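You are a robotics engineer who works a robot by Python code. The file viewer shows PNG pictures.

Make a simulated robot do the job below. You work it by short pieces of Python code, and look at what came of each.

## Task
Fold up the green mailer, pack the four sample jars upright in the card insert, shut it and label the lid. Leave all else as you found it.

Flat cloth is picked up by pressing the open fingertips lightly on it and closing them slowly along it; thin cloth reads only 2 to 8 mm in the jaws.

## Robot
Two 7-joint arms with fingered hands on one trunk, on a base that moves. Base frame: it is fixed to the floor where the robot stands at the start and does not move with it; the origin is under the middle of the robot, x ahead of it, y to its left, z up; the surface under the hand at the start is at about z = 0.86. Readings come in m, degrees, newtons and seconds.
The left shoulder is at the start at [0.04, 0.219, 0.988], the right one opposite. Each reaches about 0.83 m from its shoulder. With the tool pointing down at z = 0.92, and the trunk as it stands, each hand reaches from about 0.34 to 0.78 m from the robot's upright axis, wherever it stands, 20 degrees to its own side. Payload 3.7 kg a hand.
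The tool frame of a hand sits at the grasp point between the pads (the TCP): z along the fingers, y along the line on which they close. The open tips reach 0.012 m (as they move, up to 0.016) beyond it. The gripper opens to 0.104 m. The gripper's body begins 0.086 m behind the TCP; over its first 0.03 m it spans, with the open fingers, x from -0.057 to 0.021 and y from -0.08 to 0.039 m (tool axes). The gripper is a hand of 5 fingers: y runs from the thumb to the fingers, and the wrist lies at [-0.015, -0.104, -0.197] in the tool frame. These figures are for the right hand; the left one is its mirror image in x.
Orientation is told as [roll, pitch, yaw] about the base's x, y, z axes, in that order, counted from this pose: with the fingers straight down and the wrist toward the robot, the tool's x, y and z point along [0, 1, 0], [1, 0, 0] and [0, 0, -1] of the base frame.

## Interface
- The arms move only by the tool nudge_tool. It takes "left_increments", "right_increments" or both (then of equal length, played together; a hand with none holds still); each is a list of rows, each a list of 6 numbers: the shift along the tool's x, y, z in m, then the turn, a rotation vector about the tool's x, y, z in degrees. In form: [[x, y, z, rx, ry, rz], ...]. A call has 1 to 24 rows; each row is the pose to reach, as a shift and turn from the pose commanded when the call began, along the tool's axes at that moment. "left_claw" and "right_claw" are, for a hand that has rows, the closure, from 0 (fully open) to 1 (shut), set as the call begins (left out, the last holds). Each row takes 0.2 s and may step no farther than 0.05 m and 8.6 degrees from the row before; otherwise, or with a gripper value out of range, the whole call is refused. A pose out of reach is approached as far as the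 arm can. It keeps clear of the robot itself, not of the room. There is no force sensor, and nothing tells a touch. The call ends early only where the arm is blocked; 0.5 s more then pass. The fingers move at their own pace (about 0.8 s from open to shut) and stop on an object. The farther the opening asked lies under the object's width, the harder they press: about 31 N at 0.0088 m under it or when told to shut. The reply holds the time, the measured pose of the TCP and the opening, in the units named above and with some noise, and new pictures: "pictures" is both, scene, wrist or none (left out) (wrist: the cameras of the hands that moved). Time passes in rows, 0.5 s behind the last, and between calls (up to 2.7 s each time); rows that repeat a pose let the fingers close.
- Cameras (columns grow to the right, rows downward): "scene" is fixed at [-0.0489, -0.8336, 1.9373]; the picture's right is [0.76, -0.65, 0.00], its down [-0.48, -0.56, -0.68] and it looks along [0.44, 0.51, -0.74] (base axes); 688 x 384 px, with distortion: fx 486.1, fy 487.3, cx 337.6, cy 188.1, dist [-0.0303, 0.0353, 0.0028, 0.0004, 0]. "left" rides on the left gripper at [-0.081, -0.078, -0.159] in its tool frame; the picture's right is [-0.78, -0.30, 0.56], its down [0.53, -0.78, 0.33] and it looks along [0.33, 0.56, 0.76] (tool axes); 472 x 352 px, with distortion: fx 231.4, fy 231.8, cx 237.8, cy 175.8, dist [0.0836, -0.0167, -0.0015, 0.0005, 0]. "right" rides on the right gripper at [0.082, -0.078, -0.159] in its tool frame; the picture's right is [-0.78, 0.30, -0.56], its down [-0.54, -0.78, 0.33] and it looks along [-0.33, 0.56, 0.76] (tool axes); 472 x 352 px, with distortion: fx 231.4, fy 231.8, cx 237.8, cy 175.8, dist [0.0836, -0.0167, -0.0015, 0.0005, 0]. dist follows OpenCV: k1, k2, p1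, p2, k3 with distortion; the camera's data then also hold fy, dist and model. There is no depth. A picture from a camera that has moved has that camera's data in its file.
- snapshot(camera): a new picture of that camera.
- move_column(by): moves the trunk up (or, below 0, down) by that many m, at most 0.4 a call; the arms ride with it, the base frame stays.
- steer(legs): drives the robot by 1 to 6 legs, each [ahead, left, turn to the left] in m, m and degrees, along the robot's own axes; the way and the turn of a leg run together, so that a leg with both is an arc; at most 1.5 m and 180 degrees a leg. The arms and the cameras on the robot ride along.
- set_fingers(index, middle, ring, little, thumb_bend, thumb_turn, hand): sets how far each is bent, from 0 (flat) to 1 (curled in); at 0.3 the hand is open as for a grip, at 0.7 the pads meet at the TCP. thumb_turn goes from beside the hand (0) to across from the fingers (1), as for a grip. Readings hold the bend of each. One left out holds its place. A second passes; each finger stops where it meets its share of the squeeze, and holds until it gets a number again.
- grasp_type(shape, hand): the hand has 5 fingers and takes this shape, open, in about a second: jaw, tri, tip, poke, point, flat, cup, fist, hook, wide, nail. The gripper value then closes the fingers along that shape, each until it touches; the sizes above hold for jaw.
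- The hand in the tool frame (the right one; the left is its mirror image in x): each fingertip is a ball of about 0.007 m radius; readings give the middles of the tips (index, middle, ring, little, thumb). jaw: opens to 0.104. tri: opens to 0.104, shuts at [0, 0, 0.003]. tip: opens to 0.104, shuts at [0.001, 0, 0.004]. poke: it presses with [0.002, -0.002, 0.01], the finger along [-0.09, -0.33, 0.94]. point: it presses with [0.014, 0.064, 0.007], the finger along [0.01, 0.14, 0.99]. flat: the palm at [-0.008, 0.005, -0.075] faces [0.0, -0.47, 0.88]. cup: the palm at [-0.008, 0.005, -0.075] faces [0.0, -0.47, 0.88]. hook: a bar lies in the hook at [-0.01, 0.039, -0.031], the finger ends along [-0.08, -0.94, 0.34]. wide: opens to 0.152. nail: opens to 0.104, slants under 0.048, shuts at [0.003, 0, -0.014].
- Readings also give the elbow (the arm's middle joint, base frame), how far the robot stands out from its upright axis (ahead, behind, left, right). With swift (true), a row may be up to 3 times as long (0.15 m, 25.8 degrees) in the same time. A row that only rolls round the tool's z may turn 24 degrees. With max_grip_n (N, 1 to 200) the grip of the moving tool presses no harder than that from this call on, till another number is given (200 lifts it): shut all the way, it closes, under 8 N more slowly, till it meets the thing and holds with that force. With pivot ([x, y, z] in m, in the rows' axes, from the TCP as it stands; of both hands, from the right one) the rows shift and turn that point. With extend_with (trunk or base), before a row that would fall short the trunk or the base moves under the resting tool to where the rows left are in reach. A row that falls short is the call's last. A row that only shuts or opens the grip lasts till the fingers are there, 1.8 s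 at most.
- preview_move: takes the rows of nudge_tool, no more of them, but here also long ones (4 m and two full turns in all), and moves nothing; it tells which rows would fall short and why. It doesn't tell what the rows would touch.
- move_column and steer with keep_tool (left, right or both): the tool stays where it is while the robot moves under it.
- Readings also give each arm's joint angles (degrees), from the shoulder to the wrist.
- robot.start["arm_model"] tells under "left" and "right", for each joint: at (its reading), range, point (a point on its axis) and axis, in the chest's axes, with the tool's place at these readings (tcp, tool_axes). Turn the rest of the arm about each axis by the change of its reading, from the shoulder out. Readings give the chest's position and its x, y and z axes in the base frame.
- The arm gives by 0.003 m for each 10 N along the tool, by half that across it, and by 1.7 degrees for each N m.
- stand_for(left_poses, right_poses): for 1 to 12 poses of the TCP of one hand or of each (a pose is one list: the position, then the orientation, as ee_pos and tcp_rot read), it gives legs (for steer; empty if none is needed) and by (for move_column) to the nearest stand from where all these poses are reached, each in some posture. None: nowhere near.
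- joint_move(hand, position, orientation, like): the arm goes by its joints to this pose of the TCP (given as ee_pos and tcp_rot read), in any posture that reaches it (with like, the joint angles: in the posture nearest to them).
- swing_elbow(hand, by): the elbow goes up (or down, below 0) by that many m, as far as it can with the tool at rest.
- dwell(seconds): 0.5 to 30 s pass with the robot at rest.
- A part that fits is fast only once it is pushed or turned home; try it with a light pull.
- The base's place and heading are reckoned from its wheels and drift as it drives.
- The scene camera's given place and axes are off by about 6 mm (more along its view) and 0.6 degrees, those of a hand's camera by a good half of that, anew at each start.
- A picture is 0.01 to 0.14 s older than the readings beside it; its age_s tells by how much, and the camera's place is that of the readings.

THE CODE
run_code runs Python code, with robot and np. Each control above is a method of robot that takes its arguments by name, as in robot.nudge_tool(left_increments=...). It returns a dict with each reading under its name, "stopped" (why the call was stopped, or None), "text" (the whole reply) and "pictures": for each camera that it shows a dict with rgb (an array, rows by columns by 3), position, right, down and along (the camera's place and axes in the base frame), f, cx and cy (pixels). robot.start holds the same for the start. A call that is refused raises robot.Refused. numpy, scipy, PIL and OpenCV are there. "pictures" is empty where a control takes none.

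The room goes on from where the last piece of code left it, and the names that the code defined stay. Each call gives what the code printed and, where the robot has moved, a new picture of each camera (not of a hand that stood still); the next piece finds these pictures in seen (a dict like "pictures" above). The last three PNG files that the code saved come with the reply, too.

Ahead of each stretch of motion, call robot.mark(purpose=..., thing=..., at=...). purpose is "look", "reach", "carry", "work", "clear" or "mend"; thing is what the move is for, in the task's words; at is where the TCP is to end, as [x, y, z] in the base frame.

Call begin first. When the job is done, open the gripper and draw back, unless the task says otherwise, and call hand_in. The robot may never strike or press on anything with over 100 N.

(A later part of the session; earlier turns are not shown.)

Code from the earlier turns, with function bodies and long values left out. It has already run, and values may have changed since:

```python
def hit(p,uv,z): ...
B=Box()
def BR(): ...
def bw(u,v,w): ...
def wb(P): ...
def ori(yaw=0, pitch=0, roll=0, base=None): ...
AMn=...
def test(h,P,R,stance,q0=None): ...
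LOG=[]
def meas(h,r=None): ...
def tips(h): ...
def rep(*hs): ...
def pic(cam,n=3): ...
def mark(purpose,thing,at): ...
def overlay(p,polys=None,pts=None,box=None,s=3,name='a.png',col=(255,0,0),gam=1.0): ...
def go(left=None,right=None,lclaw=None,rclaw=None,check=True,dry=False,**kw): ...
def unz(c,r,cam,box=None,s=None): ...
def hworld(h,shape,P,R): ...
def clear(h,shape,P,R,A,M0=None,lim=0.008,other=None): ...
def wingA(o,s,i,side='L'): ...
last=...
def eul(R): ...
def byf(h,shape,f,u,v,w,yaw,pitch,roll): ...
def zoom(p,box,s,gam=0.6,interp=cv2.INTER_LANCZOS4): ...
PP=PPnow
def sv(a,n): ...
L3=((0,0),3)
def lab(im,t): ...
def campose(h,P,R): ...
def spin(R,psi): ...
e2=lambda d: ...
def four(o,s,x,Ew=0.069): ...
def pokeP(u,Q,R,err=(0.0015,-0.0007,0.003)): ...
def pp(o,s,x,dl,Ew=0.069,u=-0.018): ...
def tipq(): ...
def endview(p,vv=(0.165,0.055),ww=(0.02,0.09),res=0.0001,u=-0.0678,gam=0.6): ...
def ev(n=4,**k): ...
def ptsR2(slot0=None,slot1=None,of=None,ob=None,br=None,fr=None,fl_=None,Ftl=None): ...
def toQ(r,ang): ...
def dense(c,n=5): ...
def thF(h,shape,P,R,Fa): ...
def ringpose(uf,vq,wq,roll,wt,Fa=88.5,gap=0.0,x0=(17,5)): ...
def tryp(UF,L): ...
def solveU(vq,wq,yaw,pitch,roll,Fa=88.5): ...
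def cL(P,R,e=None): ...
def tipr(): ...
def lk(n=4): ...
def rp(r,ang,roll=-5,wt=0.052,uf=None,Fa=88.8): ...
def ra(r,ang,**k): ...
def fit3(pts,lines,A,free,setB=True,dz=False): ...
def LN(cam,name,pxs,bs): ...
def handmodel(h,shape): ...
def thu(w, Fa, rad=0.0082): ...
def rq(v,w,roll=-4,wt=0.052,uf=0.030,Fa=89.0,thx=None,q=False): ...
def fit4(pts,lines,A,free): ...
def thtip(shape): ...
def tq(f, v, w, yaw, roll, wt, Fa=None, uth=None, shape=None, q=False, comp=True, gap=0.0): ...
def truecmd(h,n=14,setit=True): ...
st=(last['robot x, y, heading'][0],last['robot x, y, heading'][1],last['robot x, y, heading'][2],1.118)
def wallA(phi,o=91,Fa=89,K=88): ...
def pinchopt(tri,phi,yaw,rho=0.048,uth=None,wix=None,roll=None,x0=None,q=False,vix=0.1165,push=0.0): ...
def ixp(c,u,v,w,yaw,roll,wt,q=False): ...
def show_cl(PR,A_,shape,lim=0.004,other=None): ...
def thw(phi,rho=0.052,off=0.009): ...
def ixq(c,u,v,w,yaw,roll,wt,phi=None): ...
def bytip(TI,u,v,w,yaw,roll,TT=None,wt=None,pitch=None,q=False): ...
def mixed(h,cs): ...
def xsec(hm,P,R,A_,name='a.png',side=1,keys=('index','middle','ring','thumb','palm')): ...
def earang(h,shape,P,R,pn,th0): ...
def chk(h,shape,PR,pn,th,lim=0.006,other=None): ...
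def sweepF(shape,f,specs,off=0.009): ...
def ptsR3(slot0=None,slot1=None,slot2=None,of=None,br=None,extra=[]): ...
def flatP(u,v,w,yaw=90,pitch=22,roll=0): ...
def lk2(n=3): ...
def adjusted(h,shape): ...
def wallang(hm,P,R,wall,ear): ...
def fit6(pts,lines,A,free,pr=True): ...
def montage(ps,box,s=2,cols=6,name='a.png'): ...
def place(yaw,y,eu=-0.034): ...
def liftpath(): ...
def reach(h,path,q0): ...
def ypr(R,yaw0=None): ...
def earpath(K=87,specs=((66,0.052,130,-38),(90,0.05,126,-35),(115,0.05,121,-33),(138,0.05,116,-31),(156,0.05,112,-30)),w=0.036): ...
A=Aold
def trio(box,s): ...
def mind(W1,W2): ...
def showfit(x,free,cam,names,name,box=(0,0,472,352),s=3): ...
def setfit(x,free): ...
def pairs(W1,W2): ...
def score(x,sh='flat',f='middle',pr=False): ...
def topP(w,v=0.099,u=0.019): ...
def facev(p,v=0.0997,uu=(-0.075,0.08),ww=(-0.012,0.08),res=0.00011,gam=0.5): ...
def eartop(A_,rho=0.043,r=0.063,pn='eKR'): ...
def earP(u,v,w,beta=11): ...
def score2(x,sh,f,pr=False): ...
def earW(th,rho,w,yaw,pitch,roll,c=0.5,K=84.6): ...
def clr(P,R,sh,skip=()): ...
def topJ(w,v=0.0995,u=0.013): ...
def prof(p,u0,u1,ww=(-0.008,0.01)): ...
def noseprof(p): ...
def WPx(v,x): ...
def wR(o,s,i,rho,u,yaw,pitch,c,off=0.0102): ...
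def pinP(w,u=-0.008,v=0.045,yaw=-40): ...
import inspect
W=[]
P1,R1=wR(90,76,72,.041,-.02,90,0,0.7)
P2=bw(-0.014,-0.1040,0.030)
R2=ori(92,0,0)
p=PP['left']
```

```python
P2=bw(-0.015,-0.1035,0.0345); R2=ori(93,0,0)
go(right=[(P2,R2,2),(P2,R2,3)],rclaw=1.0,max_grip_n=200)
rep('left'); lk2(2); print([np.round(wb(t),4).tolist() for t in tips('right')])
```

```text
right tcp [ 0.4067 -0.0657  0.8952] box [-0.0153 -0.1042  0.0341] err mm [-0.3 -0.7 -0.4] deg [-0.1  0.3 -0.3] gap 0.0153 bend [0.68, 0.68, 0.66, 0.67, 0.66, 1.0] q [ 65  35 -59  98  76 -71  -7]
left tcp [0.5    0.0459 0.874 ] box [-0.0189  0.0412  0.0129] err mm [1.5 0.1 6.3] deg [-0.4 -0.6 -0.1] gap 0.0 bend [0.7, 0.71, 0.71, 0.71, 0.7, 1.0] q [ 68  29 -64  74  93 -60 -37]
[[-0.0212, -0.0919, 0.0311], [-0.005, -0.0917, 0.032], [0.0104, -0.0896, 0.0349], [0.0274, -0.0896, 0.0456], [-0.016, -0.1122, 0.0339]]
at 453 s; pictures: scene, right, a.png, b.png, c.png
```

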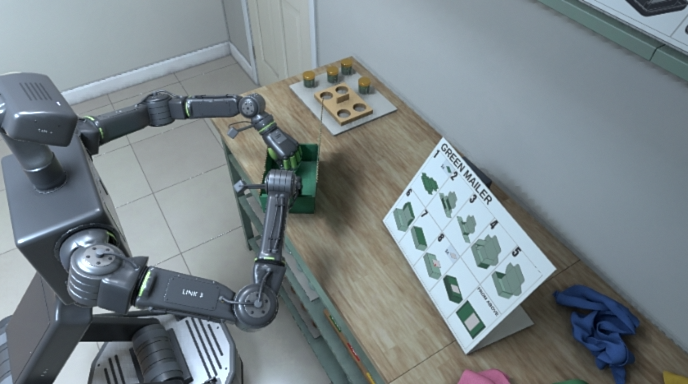

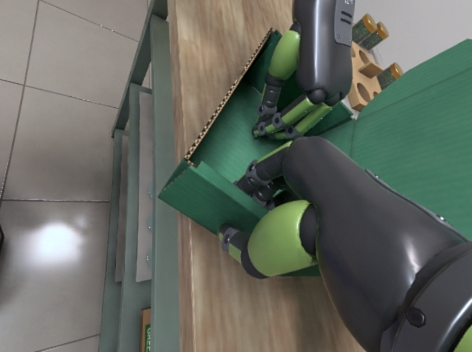

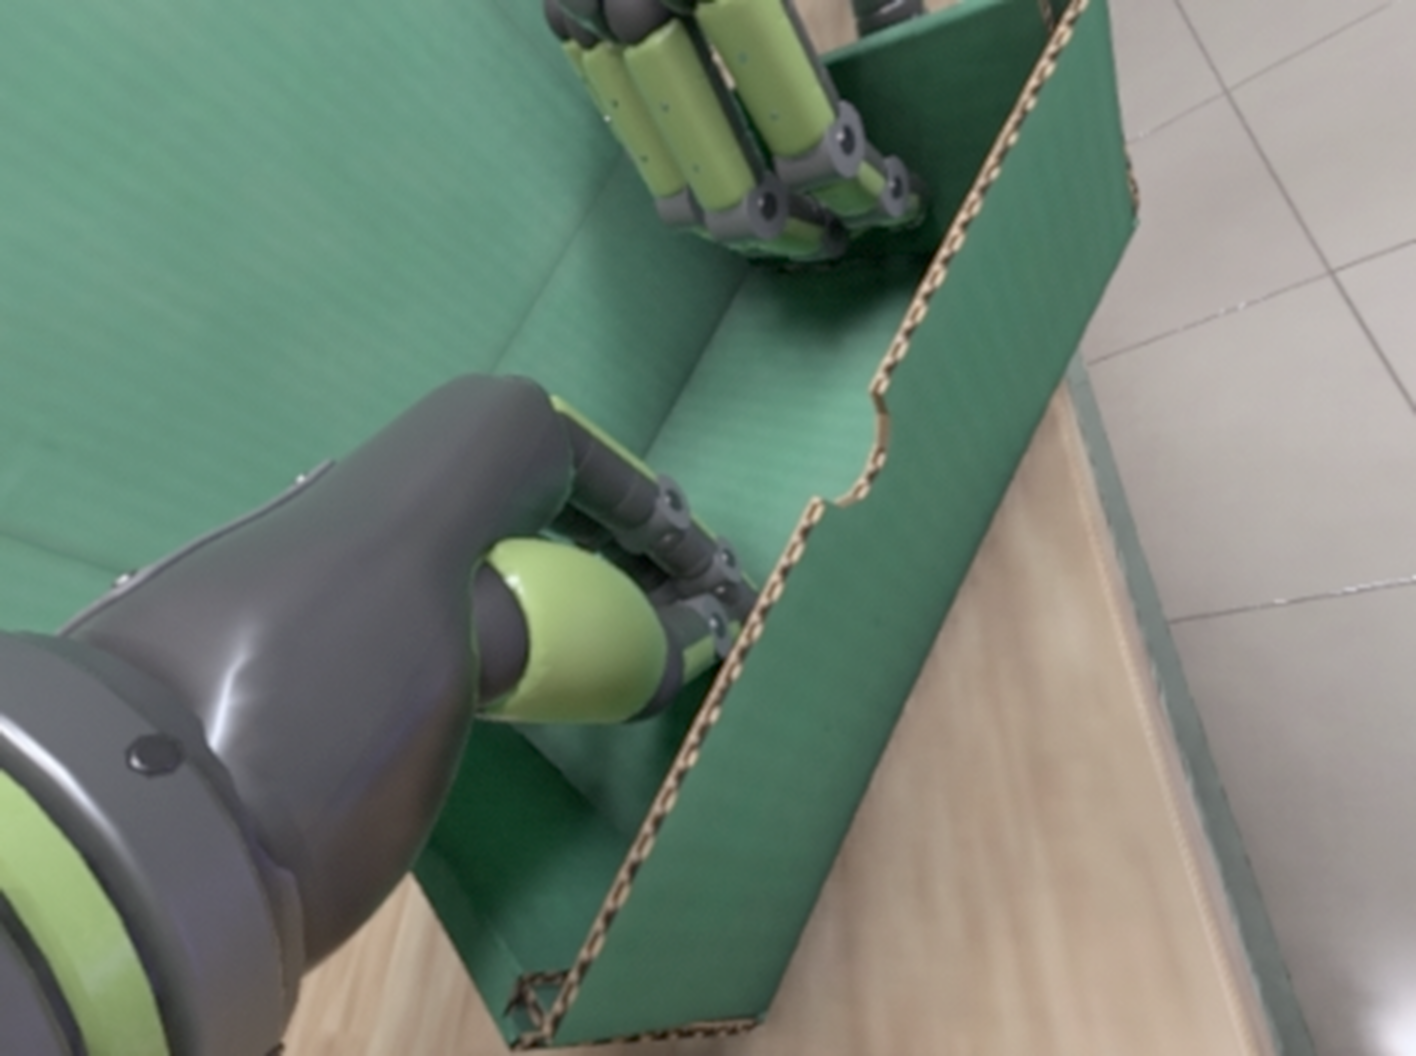

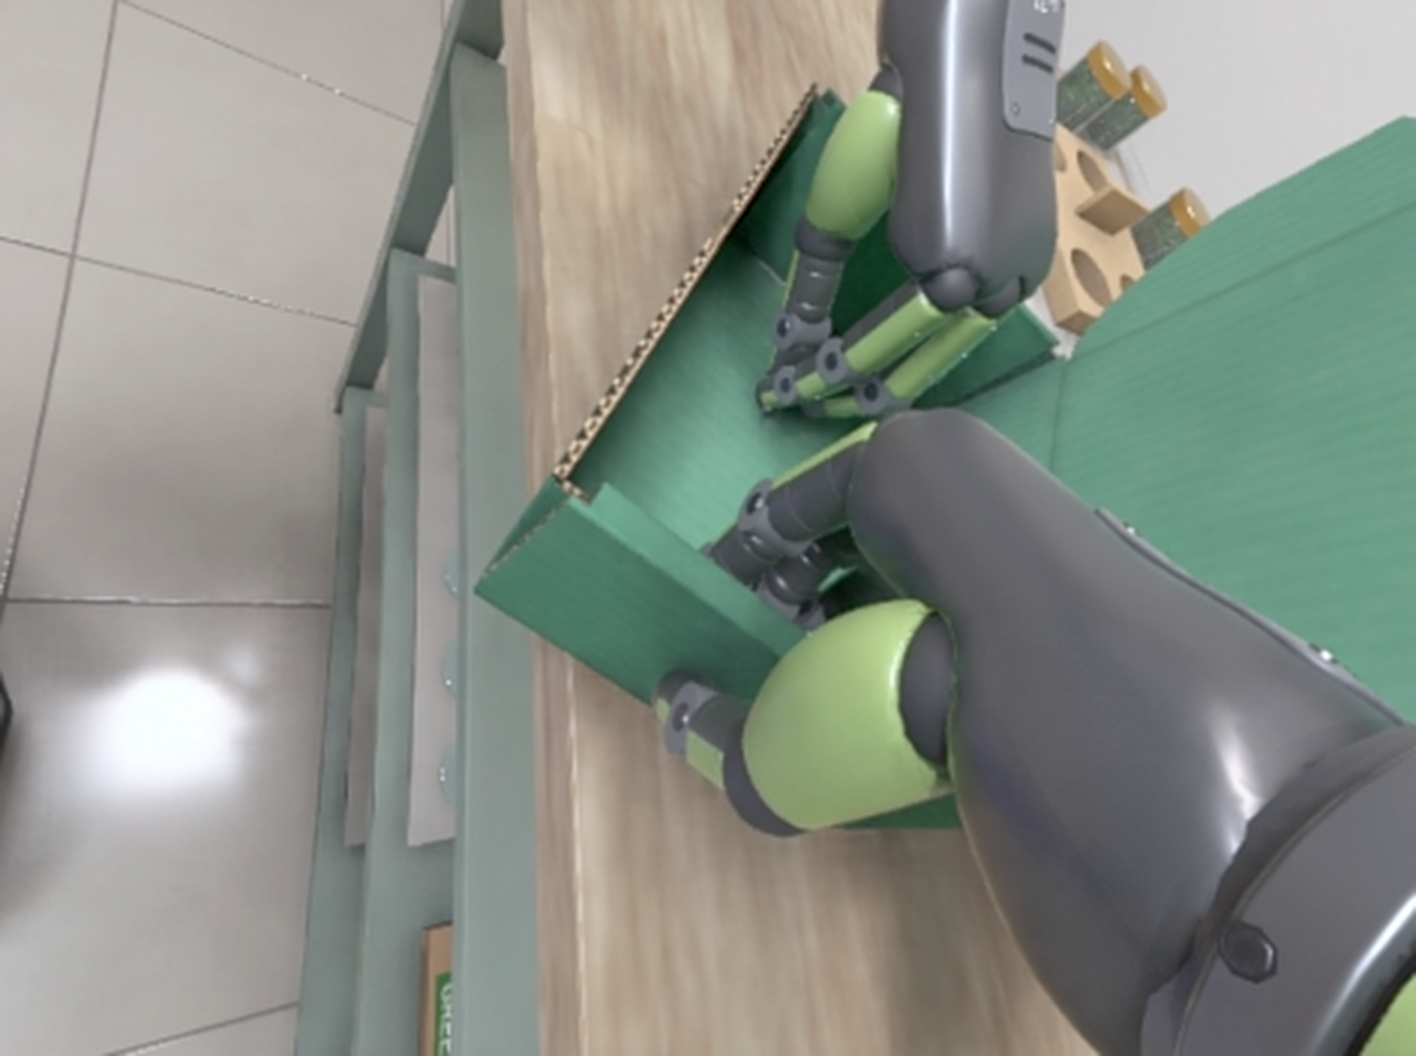

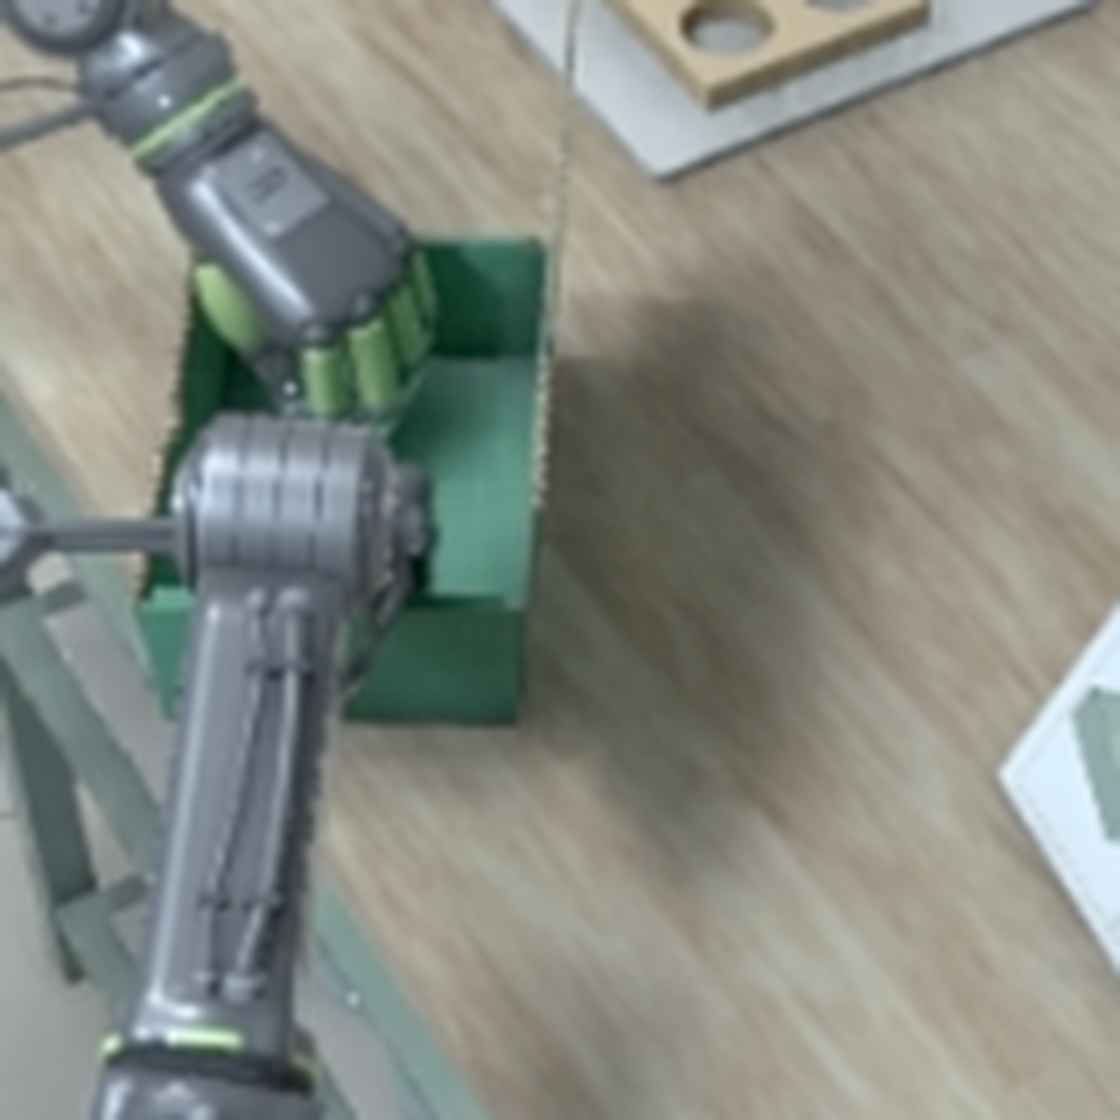

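```python
PP['left']=pic('left',6);PP['right']=pic('right',4)
sv(zoom(PP['left'],(235,55,325,115),14,0.45),'a.png')
sv(zoom(PP['right'],(140,130,290,280),8,0.7),'b.png')
sv(zoom(PP['left'],(260,0,390,80),10,0.6),'c.png')
p=PP['left']
for px in [(790,270),(835,266),(750,268),(925,258)]:
    q=unz(px[0],px[1],'left',*L3); print(px,np.round(wb(hit(p,q,B.c[2])),4))
```

```text
(790, 270) [ 0.0468 -0.0979  0.    ]
(835, 266) [ 0.0244 -0.098   0.    ]
(750, 268) [ 0.0712 -0.1007  0.    ]
(925, 258) [-0.0132 -0.098   0.    ]
at 453 s; pictures: a.png, b.png, c.png
```

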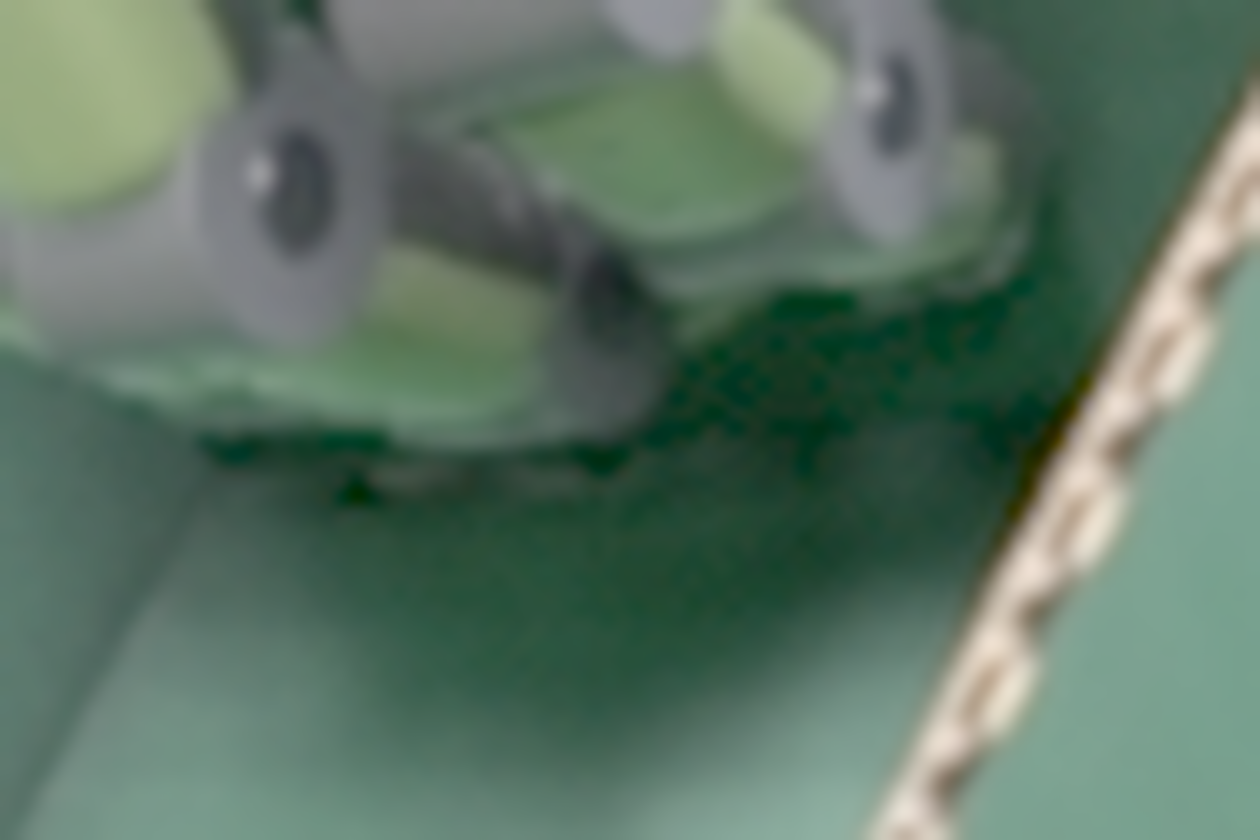

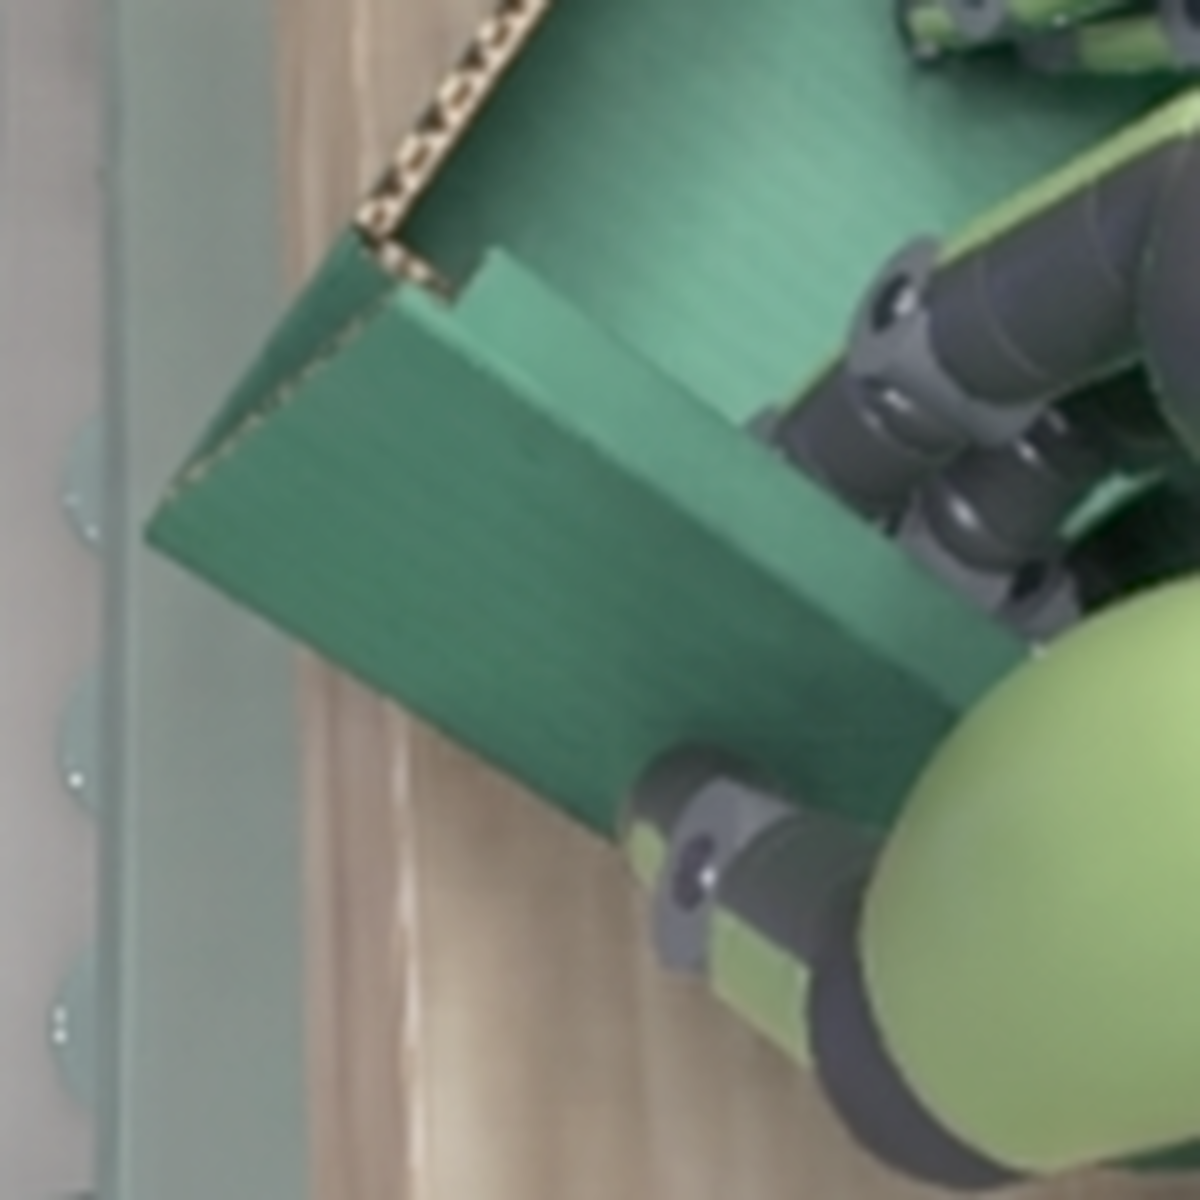

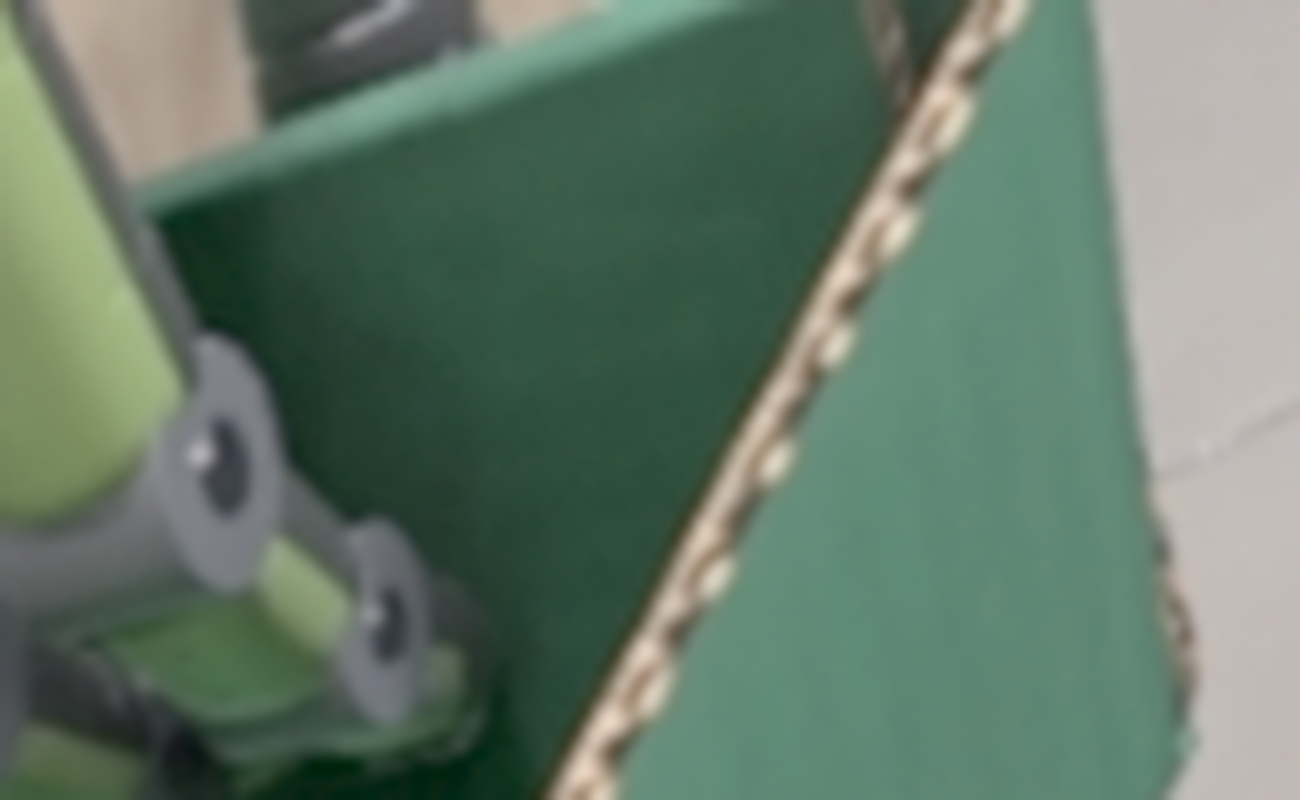

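```python
print(AMn['right']['rng'].tolist(), AMn['left']['rng'].tolist())
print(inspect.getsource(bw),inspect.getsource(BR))
B0=(B.c.copy(),B.yaw)
def setB(c,yaw): B.c=np.array([c[0],c[1],B0[0][2]]); B.yaw=yaw
q0=last['right_joint angles']
for c in [(0.53,0.05),(0.56,0.07),(0.53,0.0)]:
  for yaw in [-10,-20,-30]:
    setB(c,yaw); o=[]
    for ry in [93,105,118]:
        q,e,mg,el=test('right',bw(-0.015,-0.104,0.034),ori(ry,0,0),st,q0); o.append('%d:%d%s %s'%(ry,mg,'' if e<0.002 else '!%.3f'%e,np.round(q).astype(int)))
    print(c,yaw,o)
setB(*B0)
```

```text
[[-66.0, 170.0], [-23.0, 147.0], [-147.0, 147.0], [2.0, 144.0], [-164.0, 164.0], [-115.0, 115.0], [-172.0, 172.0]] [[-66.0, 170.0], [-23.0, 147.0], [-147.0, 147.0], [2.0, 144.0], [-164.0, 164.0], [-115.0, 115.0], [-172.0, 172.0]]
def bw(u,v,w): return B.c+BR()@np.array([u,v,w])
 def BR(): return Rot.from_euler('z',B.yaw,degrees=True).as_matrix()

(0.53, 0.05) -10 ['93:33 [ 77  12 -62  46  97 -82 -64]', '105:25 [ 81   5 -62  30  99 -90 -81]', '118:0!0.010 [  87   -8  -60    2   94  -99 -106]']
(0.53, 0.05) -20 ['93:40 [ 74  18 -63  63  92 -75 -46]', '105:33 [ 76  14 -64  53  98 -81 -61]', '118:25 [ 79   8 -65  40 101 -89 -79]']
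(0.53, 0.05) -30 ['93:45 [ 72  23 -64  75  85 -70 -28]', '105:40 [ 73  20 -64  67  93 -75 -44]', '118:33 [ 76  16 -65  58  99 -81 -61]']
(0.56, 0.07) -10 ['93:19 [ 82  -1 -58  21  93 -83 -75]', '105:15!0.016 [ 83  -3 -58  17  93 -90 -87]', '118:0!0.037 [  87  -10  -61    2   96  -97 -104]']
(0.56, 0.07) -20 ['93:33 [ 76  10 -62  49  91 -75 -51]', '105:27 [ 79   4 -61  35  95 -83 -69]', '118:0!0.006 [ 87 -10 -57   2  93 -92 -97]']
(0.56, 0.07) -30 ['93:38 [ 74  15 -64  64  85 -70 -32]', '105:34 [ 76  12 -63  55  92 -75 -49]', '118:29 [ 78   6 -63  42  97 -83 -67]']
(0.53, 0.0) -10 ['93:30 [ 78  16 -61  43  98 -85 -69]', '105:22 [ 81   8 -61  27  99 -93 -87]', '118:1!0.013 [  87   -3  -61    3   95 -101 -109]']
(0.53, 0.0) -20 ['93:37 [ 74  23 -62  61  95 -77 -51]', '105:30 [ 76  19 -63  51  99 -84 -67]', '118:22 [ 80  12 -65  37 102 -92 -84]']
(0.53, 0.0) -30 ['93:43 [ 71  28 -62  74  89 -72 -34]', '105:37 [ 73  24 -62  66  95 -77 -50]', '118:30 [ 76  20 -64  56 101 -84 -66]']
at 453 s; pictures: none, as the robot has not moved
```

```python
p=pic('scene',4); PP['scene']=p
th=np.linspace(0,2*np.pi,40,endpoint=False)
circ=lambda r,z:np.c_[-0.0768+r*np.cos(th),0.09+r*np.sin(th),np.full(len(th),z)]
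overlay(p,{'a':circ(0.3,0.0),'b':circ(0.3,0.25)},box=(0,184,400,384),s=3,name='a.png',gam=0.6)
sv(zoom(p,(0,184,400,384),3,0.6),'b.png')
```

```text
at 453 s; pictures: a.png, b.png
```

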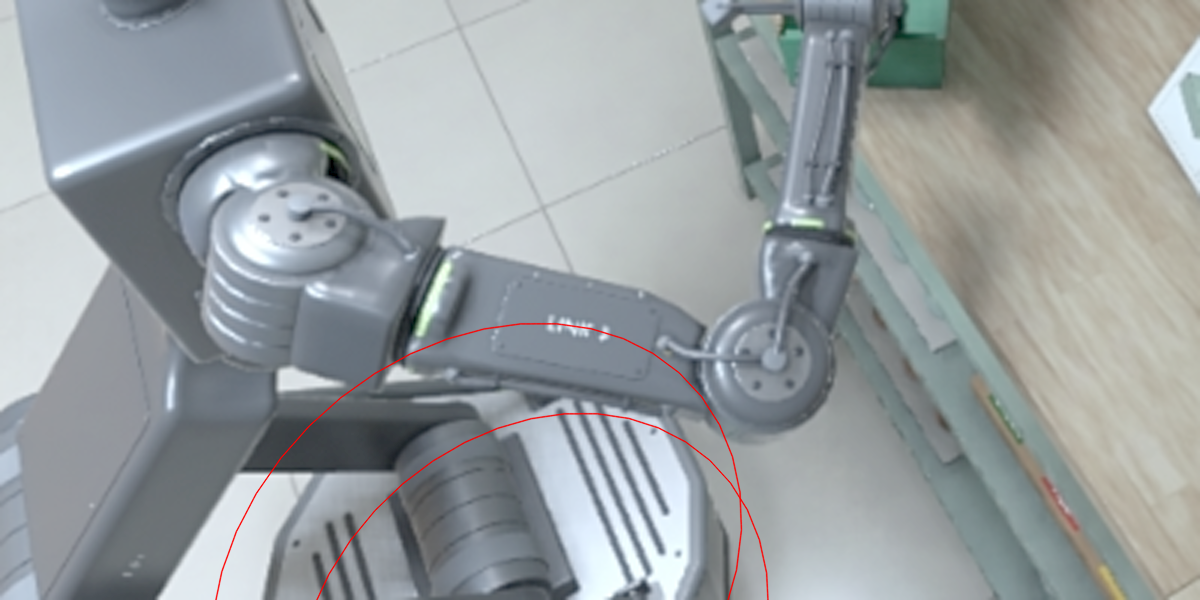

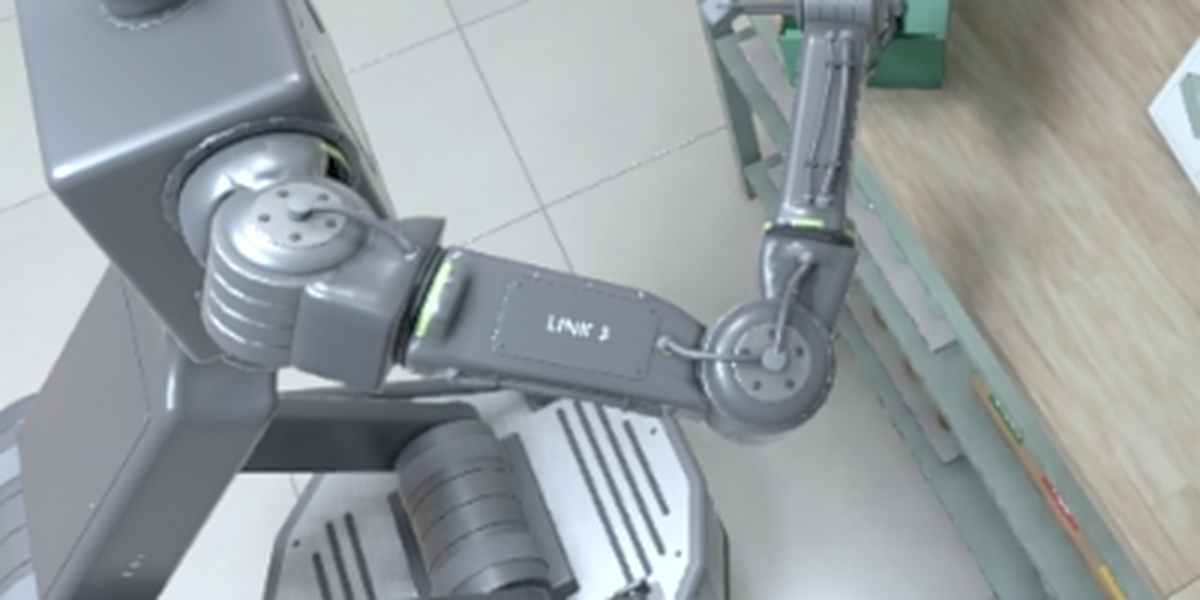

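```python
setB((0.535,0.085),-20)
Acl=dict(A); Acl.update(oR=90,sR=75,iR=105,eFR=89,eKR=89)
print(handmodel('right',0.87).keys())
res=[]
ql=last['left_joint angles']
import itertools,time
t0=time.time()
for ry,rp,rr in [(95,0,0),(105,0,0),(105,10,0)]:
  PR=bw(-0.015,-0.104,0.032); RR=ori(ry,rp,rr); Wr=hworld('right',0.9,PR,RR)
  print(ry,rp,rr,reach('right',[(PR,RR)],q0),clear('right',0.9,PR,RR,Acl,lim=0.003))
  for u in [-0.055,-0.045,-0.035,-0.02,0.0,0.013,0.045,0.055]:
    for yaw in [-110,-86,-65,-45]:
        for pitch in [30,48,60]:
            for roll in [-14,0,14,28]:
                P,R=byf('left',1.0,'index',u,-0.0995,0.0745,yaw,pitch,roll)
                d=mind(hworld('left',1.0,P,R),Wr)
                if d>0.002: res.append((round(d*1000,1),ry,rp,u,yaw,pitch,roll))
res.sort(reverse=True); print(len(res),time.time()-t0); print(res[:60])
setB(*B0)
```

```text
dict_keys(['thumb', 'index', 'middle', 'ring', 'little', 'palm', 'wrist', 'cam'])
95 0 0 ('36', array([ 75,  13, -64,  59,  92, -74, -46])) [(-1, 'index11', 'iR'), (0, 'thumb15', 'oR'), (1, 'middle11', 'iR'), (2, 'ring11', 'iR'), (3, 'index11', 'eFR'), (3, 'thumb15', 'eFR')]
105 0 0 ('32', array([ 76,  10, -64,  50,  96, -80, -60])) [(-2, 'index11', 'iR'), (-1, 'thumb15', 'oR'), (1, 'index11', 'eFR'), (2, 'middle11', 'iR'), (2, 'thumb15', 'eFR')]
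105 10 0 ('34', array([ 71,  12, -56,  51,  99, -79, -65])) [(-2, 'thumb15', 'oR'), (-1, 'index11', 'iR'), (1, 'thumb15', 'eFR'), (2, 'index11', 'eFR')]
75 5.610410928726196
[(np.float64(22.2), 105, 0, 0.055, -110, 60, -14), (np.float64(19.1), 105, 10, 0.055, -110, 60, -14), (np.float64(18.6), 95, 0, 0.055, -110, 60, -14), (np.float64(17.1), 105, 0, 0.055, -110, 48, -14), (np.float64(16.1), 95, 0, 0.055, -110, 48, -14), (np.float64(15.8), 105, 0, 0.055, -86, 60, -14), (np.float64(15.2), 105, 10, 0.055, -110, 48, -14), (np.float64(14.7), 105, 10, 0.055, -86, 60, -14), (np.float64(14.7), 105, 0, 0.055, -86, 48, -14), (np.float64(14.7), 105, 0, 0.055, -110, 60, 0), (np.float64(14.2), 105, 0, 0.055, -86, 30, -14), (np.float64(14.1), 95, 0, 0.055, -86, 30, -14), (np.float64(13.6), 105, 10, 0.055, -110, 60, 0), (np.float64(13.3), 105, 0, 0.055, -110, 30, -14), (np.float64(13.2), 95, 0, 0.055, -86, 60, -14), (np.float64(12.9), 95, 0, 0.055, -86, 48, -14), (np.float64(12.8), 105, 10, 0.055, -86, 48, -14), (np.float64(12.8), 105, 0, 0.045, -110, 60, -14), (np.float64(12.5), 105, 10, 0.055, -65, 30, -14), (np.float64(12.0), 95, 0, 0.055, -110, 60, 0), (np.float64(11.9), 95, 0, 0.055, -110, 30, -14), (np.float64(11.4), 105, 10, 0.055, -86, 30, -14), (np.float64(11.0), 105, 0, 0.055, -65, 48, -14), (np.float64(10.1), 105, 0, 0.055, -110, 48, 0), (np.float64(9.9), 105, 10, 0.045, -110, 60, -14), (np.float64(9.9), 105, 0, 0.055, -65, 30, -14), (np.float64(9.4), 105, 10, 0.055, -65, 48, -14), (np.float64(9.1), 95, 0, 0.045, -110, 60, -14), (np.float64(8.9), 105, 10, 0.055, -65, 60, -14), (np.float64(8.4), 105, 10, 0.055, -110, 30, -14), (np.float64(8.2), 105, 10, 0.055, -110, 48, 0), (np.float64(8.2), 95, 0, 0.055, -110, 48, 0), (np.float64(8.1), 105, 0, 0.055, -65, 60, -14), (np.float64(8.0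), 95, 0, 0.055, -65, 48, -14), (np.float64(7.8), 105, 0, 0.045, -110, 48, -14), (np.float64(7.3), 105, 10, 0.055, -86, 60, 0), (np.float64(6.9), 105, 10, 0.055, -110, 60, 14), (np.float64(6.8), 105, 0, 0.055, -86, 60, 0), (np.float64(6.8), 95, 0, 0.055, -65, 30, -14), (np.float64(6.7), 95, 0, 0.055, -65, 60, -14), (np.float64(6.6), 95, 0, 0.045, -110, 48, -14), (np.float64(6.4), 105, 0, 0.055, -110, 60, 14), (np.float64(6.3), 105, 0, 0.055, -86, 48, 0), (np.float64(6.1), 105, 10, 0.045, -86, 60, -14), (np.float64(6.0), 105, 0, 0.045, -86, 60, -14), (np.float64(5.7), 105, 0, 0.045, -86, 48, -14), (np.float64(5.6), 105, 10, 0.045, -110, 48, -14), (np.float64(5.4), 95, 0, -0.055, -45, 60, 28), (np.float64(4.9), 105, 10, -0.055, -45, 60, 28), (np.float64(4.8), 105, 10, 0.045, -110, 60, 0), (np.float64(4.8), 105, 0, 0.045, -110, 60, 0), (np.float64(4.8), 95, 0, 0.055, -86, 60, 0), (np.float64(4.6), 95, 0, 0.045, -86, 30, -14), (np.float64(4.5), 105, 10, -0.055, -45, 48, 28), (np.float64(4.4), 95, 0, 0.055, -110, 60, 14), (np.float64(4.3), 105, 10, 0.055, -86, 48, 0), (np.float64(4.2), 105, 0, 0.045, -86, 30, -14), (np.float64(4.1), 105, 0, 0.045, -110, 30, -14), (np.float64(3.9), 95, 0, 0.055, -86, 48, 0), (np.float64(3.7), 95, 0, 0.055, -110, 30, 0)]
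at 453 s; pictures: none, as the robot has not moved
```

```python
print(len(LOG)); 
def tcpof(p):
    h=p['cam']
    Cw=np.c_[p['right'],p['down'],p['along']]
    Ct=np.array([[-0.78,-0.30,0.56],[0.53,-0.78,0.33],[0.33,0.56,0.76]]).T if h=='left' else np.array([[-0.78,0.30,-0.56],[-0.54,-0.78,0.33],[-0.33,0.56,0.76]]).T
    U,_,Vt=np.linalg.svd(Cw@Ct.T); R=U@Vt
    o=np.array([-0.081,-0.078,-0.159]) if h=='left' else np.array([0.082,-0.078,-0.159])
    return np.array(p['position'])-R@o,R
seen_=set()
for i,p in enumerate(LOG):
    if p['cam']!='scene' and 340<p['clock']<425 and (p['cam'],round(p['clock'])) not in seen_:
        seen_.add((p['cam'],round(p['clock']))); P,R=tcpof(p)
        print(i,p['cam'],round(p['clock']),np.round(P,3),np.round(eul(R)))
```

```text
603
442 left 343 [0.611 0.014 0.911] [ 65.  -0. -14.]
443 right 343 [ 0.493 -0.151  0.877] [128.   0. -43.]
448 left 345 [0.597 0.047 0.933] [ 29. -12. -16.]
449 right 345 [ 0.493 -0.15   0.877] [128.   0. -43.]
451 left 349 [0.588 0.011 0.93 ] [ 68. -12. -20.]
452 right 349 [ 0.494 -0.149  0.877] [128.  -0. -43.]
454 left 354 [0.586 0.01  0.93 ] [ 68. -13. -20.]
455 right 354 [ 0.494 -0.149  0.877] [128.  -0. -43.]
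460 left 360 [0.584 0.021 0.916] [ 56.   4. -14.]
461 right 360 [ 0.494 -0.149  0.877] [128.  -0. -43.]
463 left 362 [0.584 0.023 0.911] [ 55.   9. -13.]
464 right 362 [ 0.494 -0.149  0.877] [128.  -0. -43.]
466 left 363 [0.584 0.023 0.911] [ 55.   9. -13.]
467 right 363 [ 0.494 -0.149  0.877] [128.  -0. -43.]
469 left 365 [0.584 0.021 0.908] [ 55.   8. -13.]
470 right 365 [ 0.494 -0.149  0.877] [128.  -0. -43.]
472 left 368 [0.603 0.022 0.883] [59.  2. -9.]
473 right 368 [ 0.497 -0.15   0.877] [128.   0. -43.]
476 left 370 [0.607 0.023 0.882] [58.  2. -9.]
477 right 370 [ 0.497 -0.15   0.877] [128.   0. -43.]
482 left 374 [0.607 0.024 0.88 ] [59.  2. -9.]
483 right 374 [ 0.498 -0.116  0.956] [ 98.   5. -20.]
485 left 380 [0.607 0.025 0.88 ] [59.  2. -9.]
486 right 380 [ 0.447 -0.184  0.914] [89. 22.  0.]
488 left 382 [0.607 0.025 0.88 ] [59.  3. -9.]
489 right 382 [ 0.518 -0.208  0.862] [101.  23.  -5.]
491 left 383 [0.605 0.023 0.881] [59.  2. -9.]
492 right 383 [ 0.518 -0.205  0.86 ] [102.  23.  -3.]
497 left 385 [0.635 0.018 0.886] [ 77.   4. -12.]
498 right 385 [ 0.517 -0.205  0.858] [102.  23.  -2.]
502 left 386 [0.635 0.018 0.878] [ 77.   5. -12.]
503 right 386 [ 0.487 -0.21   0.93 ] [107.  18.  -8.]
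506 left 390 [0.536 0.089 0.881] [ 74.   4. -12.]
507 right 390 [ 0.454 -0.113  0.952] [138.   6. -34.]
509 left 391 [0.532 0.09  0.877] [ 66.  12. -10.]
510 right 391 [ 0.454 -0.113  0.951] [138.   6. -34.]
512 left 393 [0.544 0.089 0.895] [ 66.  12. -10.]
513 right 393 [ 0.454 -0.113  0.952] [138.   6. -34.]
515 left 396 [0.544 0.09  0.895] [ 66.  12. -10.]
516 right 396 [ 0.418 -0.137  0.859] [98. 23. -3.]
518 left 398 [0.544 0.09  0.895] [ 66.  12. -10.]
519 right 398 [ 0.384 -0.125  0.859] [92. 23. -2.]
521 left 399 [0.543 0.089 0.891] [ 66.  12. -10.]
522 right 399 [ 0.383 -0.125  0.858] [92. 23. -2.]
524 left 400 [0.541 0.09  0.891] [ 66.  12. -10.]
525 right 400 [ 0.383 -0.126  0.857] [92. 23. -2.]
529 left 402 [0.54  0.089 0.891] [ 66.  12. -11.]
530 right 402 [ 0.388 -0.121  0.89 ] [92. 22. -2.]
531 left 404 [0.543 0.09  0.89 ] [ 66.  12. -11.]
532 right 404 [ 0.515 -0.031  0.926] [106.   2. -15.]
534 left 405 [0.543 0.09  0.89 ] [ 66.  12. -11.]
535 right 405 [ 0.52  -0.027  0.905] [106.   3. -15.]
536 left 406 [0.543 0.09  0.89 ] [ 66.  12. -11.]
537 right 406 [ 0.514 -0.034  0.897] [106.   5. -15.]
538 left 409 [0.54  0.091 0.891] [ 66.  12. -11.]
539 right 409 [ 0.365 -0.106  0.866] [87. 23. 15.]
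543 left 410 [0.541 0.09  0.89 ] [ 66.  12. -11.]
544 right 410 [ 0.379 -0.118  0.853] [91. 22.  3.]
546 left 414 [0.541 0.088 0.889] [ 66.  12. -11.]
547 right 414 [ 0.441 -0.126  0.972] [117.   8. -32.]
549 left 417 [0.541 0.088 0.889] [ 66.  12. -11.]
550 right 417 [ 0.492 -0.051  0.902] [114.   0. -30.]
552 left 418 [0.541 0.089 0.889] [ 66.  12. -11.]
553 right 418 [ 0.446 -0.105  0.902] [116.   0. -24.]
555 left 421 [0.54  0.088 0.889] [ 66.  12. -11.]
556 right 421 [ 0.444 -0.108  0.897] [115.   0. -25.]
558 left 424 [0.541 0.089 0.889] [ 66.  12. -11.]
559 right 424 [0.559 0.058 0.947] [ 88.  48. -14.]
at 453 s; pictures: none, as the robot has not moved
```

```python
setB((0.535,0.085),-20)
res=[];t0=time.time()
HM=handmodel('left',1.0)
cands=[]
for u in [-0.056,-0.048]:
  for yaw in [-75,-60,-45,-30,-15,0]:
    for pitch in [40,50,60,70]:
        for roll in [-10,0,10,20,30]:
            P,R=byf('left',1.0,'index',u,-0.0985,0.0745,yaw,pitch,roll)
            cands.append((u,yaw,pitch,roll,P,R,hworld('left',1.0,P,R)))
for ry,rp,rr in [(98,0,0),(98,0,10),(110,0,0),(110,0,10)]:
  PR=bw(-0.015,-0.104,0.032); RR=ori(ry,rp,rr); Wr=hworld('right',0.9,PR,RR)
  print(ry,rp,rr,reach('right',[(PR,RR)],q0),clear('right',0.9,PR,RR,Acl,lim=0.012)[-3:])
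  o=[]
  for u,yaw,pitch,roll,P,R,Wl in cands:
    d=mind(Wl,Wr)
    if d>0.006:
        dd=Wl['index'][-1,:3]-Wl['index'][-3,:3]; ang=np.degrees(np.arccos(-dd[2]/np.linalg.norm(dd)))
        o.append((round(float(d)*1000),u,yaw,pitch,roll,int(ang)))
  o.sort(reverse=True); print(len(o),[x_ for x_ in o if x_[5]<32][:40])
setB(*B0); print(time.time()-t0)
P,R=byf('right',1.0,'index',0,0.1,0.07,86,48,-14); Wl=hworld('right',1.0,P,R); dd=Wl['index'][-1,:3]-Wl['index'][-3,:3]; print(BR().T@dd/np.linalg.norm(dd))
```

```text
98 0 0 ('35', array([ 75,  12, -64,  56,  93, -76, -50])) [(9, 'middle11', 'eKR'), (9, 'thumb10', 'sR'), (10, 'ring11', 'oR')]
66 [(21, -0.056, 0, 50, 30, 27), (19, -0.056, 0, 60, 20, 29), (19, -0.056, 0, 50, 20, 21), (17, -0.056, 0, 60, 10, 27), (17, -0.056, 0, 50, 10, 17), (17, -0.056, -15, 50, 30, 27), (15, -0.056, 0, 60, 0, 26), (15, -0.056, 0, 40, 30, 24), (15, -0.056, -15, 60, 20, 29), (14, -0.056, 0, 50, 0, 16), (14, -0.056, 0, 40, 20, 17), (14, -0.056, -15, 50, 20, 21), (14, -0.056, -15, 40, 30, 24), (13, -0.048, 0, 50, 30, 27), (13, -0.056, -15, 60, 10, 27), (12, -0.048, 0, 60, 20, 29), (12, -0.056, 0, 60, -10, 27), (12, -0.056, 0, 50, -10, 17), (12, -0.056, 0, 40, 10, 10), (12, -0.056, -15, 50, 10, 17), (12, -0.056, -30, 50, 30, 27), (11, -0.048, 0, 50, 20, 21), (11, -0.056, -15, 40, 20, 17), (9, -0.048, 0, 60, 10, 27), (9, -0.048, 0, 50, 10, 17), (9, -0.048, -15, 50, 30, 27), (9, -0.056, 0, 40, 0, 6), (9, -0.056, -30, 60, 20, 29), (8, -0.048, -15, 60, 20, 29), (8, -0.056, -15, 60, 0, 26), (8, -0.056, -15, 50, 0, 16), (8, -0.056, -30, 50, 20, 21), (8, -0.056, -30, 40, 30, 24), (7, -0.048, 0, 60, 0, 26), (7, -0.048, 0, 50, 0, 16), (7, -0.048, 0, 40, 30, 24), (7, -0.048, -15, 50, 20, 21), (7, -0.056, 0, 40, -10, 10), (7, -0.056, -15, 40, 10, 10),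 (6, -0.048, 0, 40, 20, 17)]
98 0 10 ('27', array([ 78,   5, -62,  38,  98, -84, -56])) [(9, 'thumb10', 'sR'), (10, 'middle11', 'eKR'), (10, 'ring11', 'oR')]
111 [(29, -0.056, 0, 50, 30, 27), (28, -0.056, 0, 40, 30, 24), (27, -0.056, 0, 60, 20, 29), (27, -0.056, 0, 50, 20, 21), (26, -0.056, 0, 40, 20, 17), (25, -0.056, -15, 50, 30, 27), (24, -0.056, 0, 60, 10, 27), (24, -0.056, 0, 50, 10, 17), (24, -0.056, 0, 40, 10, 10), (24, -0.056, -15, 40, 30, 24), (23, -0.056, -15, 60, 20, 29), (22, -0.048, 0, 50, 30, 27), (22, -0.056, 0, 60, 0, 26), (22, -0.056, 0, 50, 0, 16), (22, -0.056, 0, 40, 0, 6), (22, -0.056, -15, 50, 20, 21), (22, -0.056, -15, 40, 20, 17), (21, -0.048, 0, 40, 30, 24), (21, -0.056, -30, 50, 30, 27), (20, -0.056, -15, 60, 10, 27), (20, -0.056, -15, 50, 10, 17), (20, -0.056, -30, 40, 30, 24), (19, -0.048, 0, 60, 20, 29), (19, -0.048, 0, 50, 20, 21), (19, -0.056, 0, 60, -10, 27), (19, -0.056, 0, 50, -10, 17), (19, -0.056, 0, 40, -10, 10), (19, -0.056, -15, 40, 10, 10), (18, -0.048, 0, 40, 20, 17), (17, -0.048, 0, 60, 10, 27), (17, -0.048, -15, 50, 30, 27), (17, -0.048, -15, 40, 30, 24), (17, -0.056, -30, 60, 20, 29), (16, -0.048, 0, 50, 10, 17), (16, -0.048, 0, 40, 10, 10), (16, -0.056, -30, 50, 20, 21), (15, -0.048, -15, 60, 20, 29), (15, -0.048, -15, 50, 20, 21), (15, -0.056, -15, 60, 0, 26), (15, -0.056, -15, 50, 0, 16)]
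110 0 0 ('30', array([ 78,   7, -64,  45,  98, -83, -67])) [(9, 'middle11', 'oR'), (9, 'ring11', 'iR'), (11, 'thumb15', 'eKR')]
27 [(14, -0.056, 0, 50, 30, 27), (12, -0.056, 0, 60, 20, 29), (12, -0.056, 0, 50, 20, 21), (10, -0.056, 0, 60, 10, 27), (10, -0.056, 0, 50, 10, 17), (10, -0.056, 0, 40, 30, 24), (10, -0.056, -15, 50, 30, 27), (8, -0.056, 0, 60, 0, 26), (8, -0.056, 0, 50, 0, 16), (8, -0.056, 0, 40, 20, 17), (8, -0.056, -15, 60, 20, 29), (8, -0.056, -15, 50, 20, 21), (8, -0.056, -15, 40, 30, 24), (6, -0.048, 0, 50, 30, 27)]
110 0 10 ('5', array([ 85,  -9, -57,   8,  94, -94, -80])) [(9, 'middle11', 'oR'), (11, 'thumb12', 'eKR'), (12, 'ring11', 'eKR')]
75 [(22, -0.056, 0, 50, 30, 27), (22, -0.056, 0, 40, 30, 24), (20, -0.056, 0, 60, 20, 29), (20, -0.056, 0, 50, 20, 21), (19, -0.056, 0, 40, 20, 17), (18, -0.056, -15, 50, 30, 27), (17, -0.056, 0, 60, 10, 27), (17, -0.056, 0, 50, 10, 17), (17, -0.056, 0, 40, 10, 10), (17, -0.056, -15, 40, 30, 24), (16, -0.056, -15, 60, 20, 29), (15, -0.048, 0, 50, 30, 27), (15, -0.056, 0, 60, 0, 26), (15, -0.056, 0, 50, 0, 16), (15, -0.056, 0, 40, 0, 6), (15, -0.056, -15, 50, 20, 21), (15, -0.056, -15, 40, 20, 17), (14, -0.048, 0, 40, 30, 24), (14, -0.056, -30, 50, 30, 27), (13, -0.048, 0, 60, 20, 29), (13, -0.056, 0, 50, -10, 17), (13, -0.056, 0, 40, -10, 10), (13, -0.056, -15, 60, 10, 27), (13, -0.056, -15, 50, 10, 17), (13, -0.056, -15, 40, 10, 10), (13, -0.056, -30, 40, 30, 24), (12, -0.048, 0, 50, 20, 21), (12, -0.048, 0, 40, 20, 17), (12, -0.056, 0, 60, -10, 27), (11, -0.048, -15, 50, 30, 27), (11, -0.056, -30, 60, 20, 29), (10, -0.048, 0, 60, 10, 27), (10, -0.048, 0, 50, 10, 17), (10, -0.048, -15, 40, 30, 24), (10, -0.056, -30, 50, 20, 21), (9, -0.048, 0, 40, 10, 10), (9, -0.056, -15, 60, 0, 26), (9, -0.056, -15, 50, 0, 16), (9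, -0.056, -15, 40, 0, 6), (8, -0.048, -15, 60, 20, 29)]
2.1839468479156494
[ 0.21676112  0.21420113 -0.95243503]
at 453 s; pictures: none, as the robot has not moved
```

```python
for s_ in ['poke','point','flat','fist','tip','tri','nail']:
    try:
        m=handmodel('left',s_); print(s_,{k:np.round(v[-1],4).tolist() for k,v in m.items() if k in('index','middle','thumb')})
    except Exception as e: print(s_,'none',repr(e)[:60])
m=handmodel('left',1.0)
for k in ['index','thumb']: print(k,np.round(m[k][::2],4).tolist())
print('palm',np.round(m['palm'].min(0),3),np.round(m['palm'].max(0),3),len(m['palm']))
print('cam',np.round(m['cam'],3).tolist())
```

```text
poke none TypeError("unsupported operand type(s) for -: 'int' and 'str
point none TypeError("unsupported operand type(s) for -: 'int' and 'str
flat {'thumb': [-0.042, 0.061, -0.045, 0.0075], 'index': [-0.0127, 0.099, -0.022, 0.0072], 'middle': [0.0107, 0.1085, -0.018, 0.0072]}
fist none TypeError("unsupported operand type(s) for -: 'int' and 'str
tip none TypeError("unsupported operand type(s) for -: 'int' and 'str
tri none TypeError("unsupported operand type(s) for -: 'int' and 'str
nail none TypeError("unsupported operand type(s) for -: 'int' and 'str
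index [[-0.007, 0.033, -0.068, 0.0105], [-0.0065, 0.032, -0.0485, 0.0098], [-0.006, 0.031, -0.029, 0.009], [-0.006, 0.0235, -0.0185, 0.0085], [-0.006, 0.016, -0.008, 0.008], [-0.006, 0.0093, 0.002, 0.0075]]
thumb [[-0.004, -0.022, -0.095, 0.016], [-0.0035, -0.0225, -0.0815, 0.0165], [-0.003, -0.023, -0.068, 0.017], [-0.002, -0.0245, -0.056, 0.014], [-0.001, -0.026, -0.044, 0.011], [-0.0005, -0.0205, -0.028, 0.01], [-0.0, -0.015, -0.012, 0.009], [-0.0, -0.0097, -0.0, 0.0078]]
palm [-0.007 -0.055 -0.117  0.016] [ 0.042  0.029 -0.076  0.018] 22
cam [[-0.086, -0.085, -0.168, 0.022]]
at 453 s; pictures: none, as the robot has not moved
```

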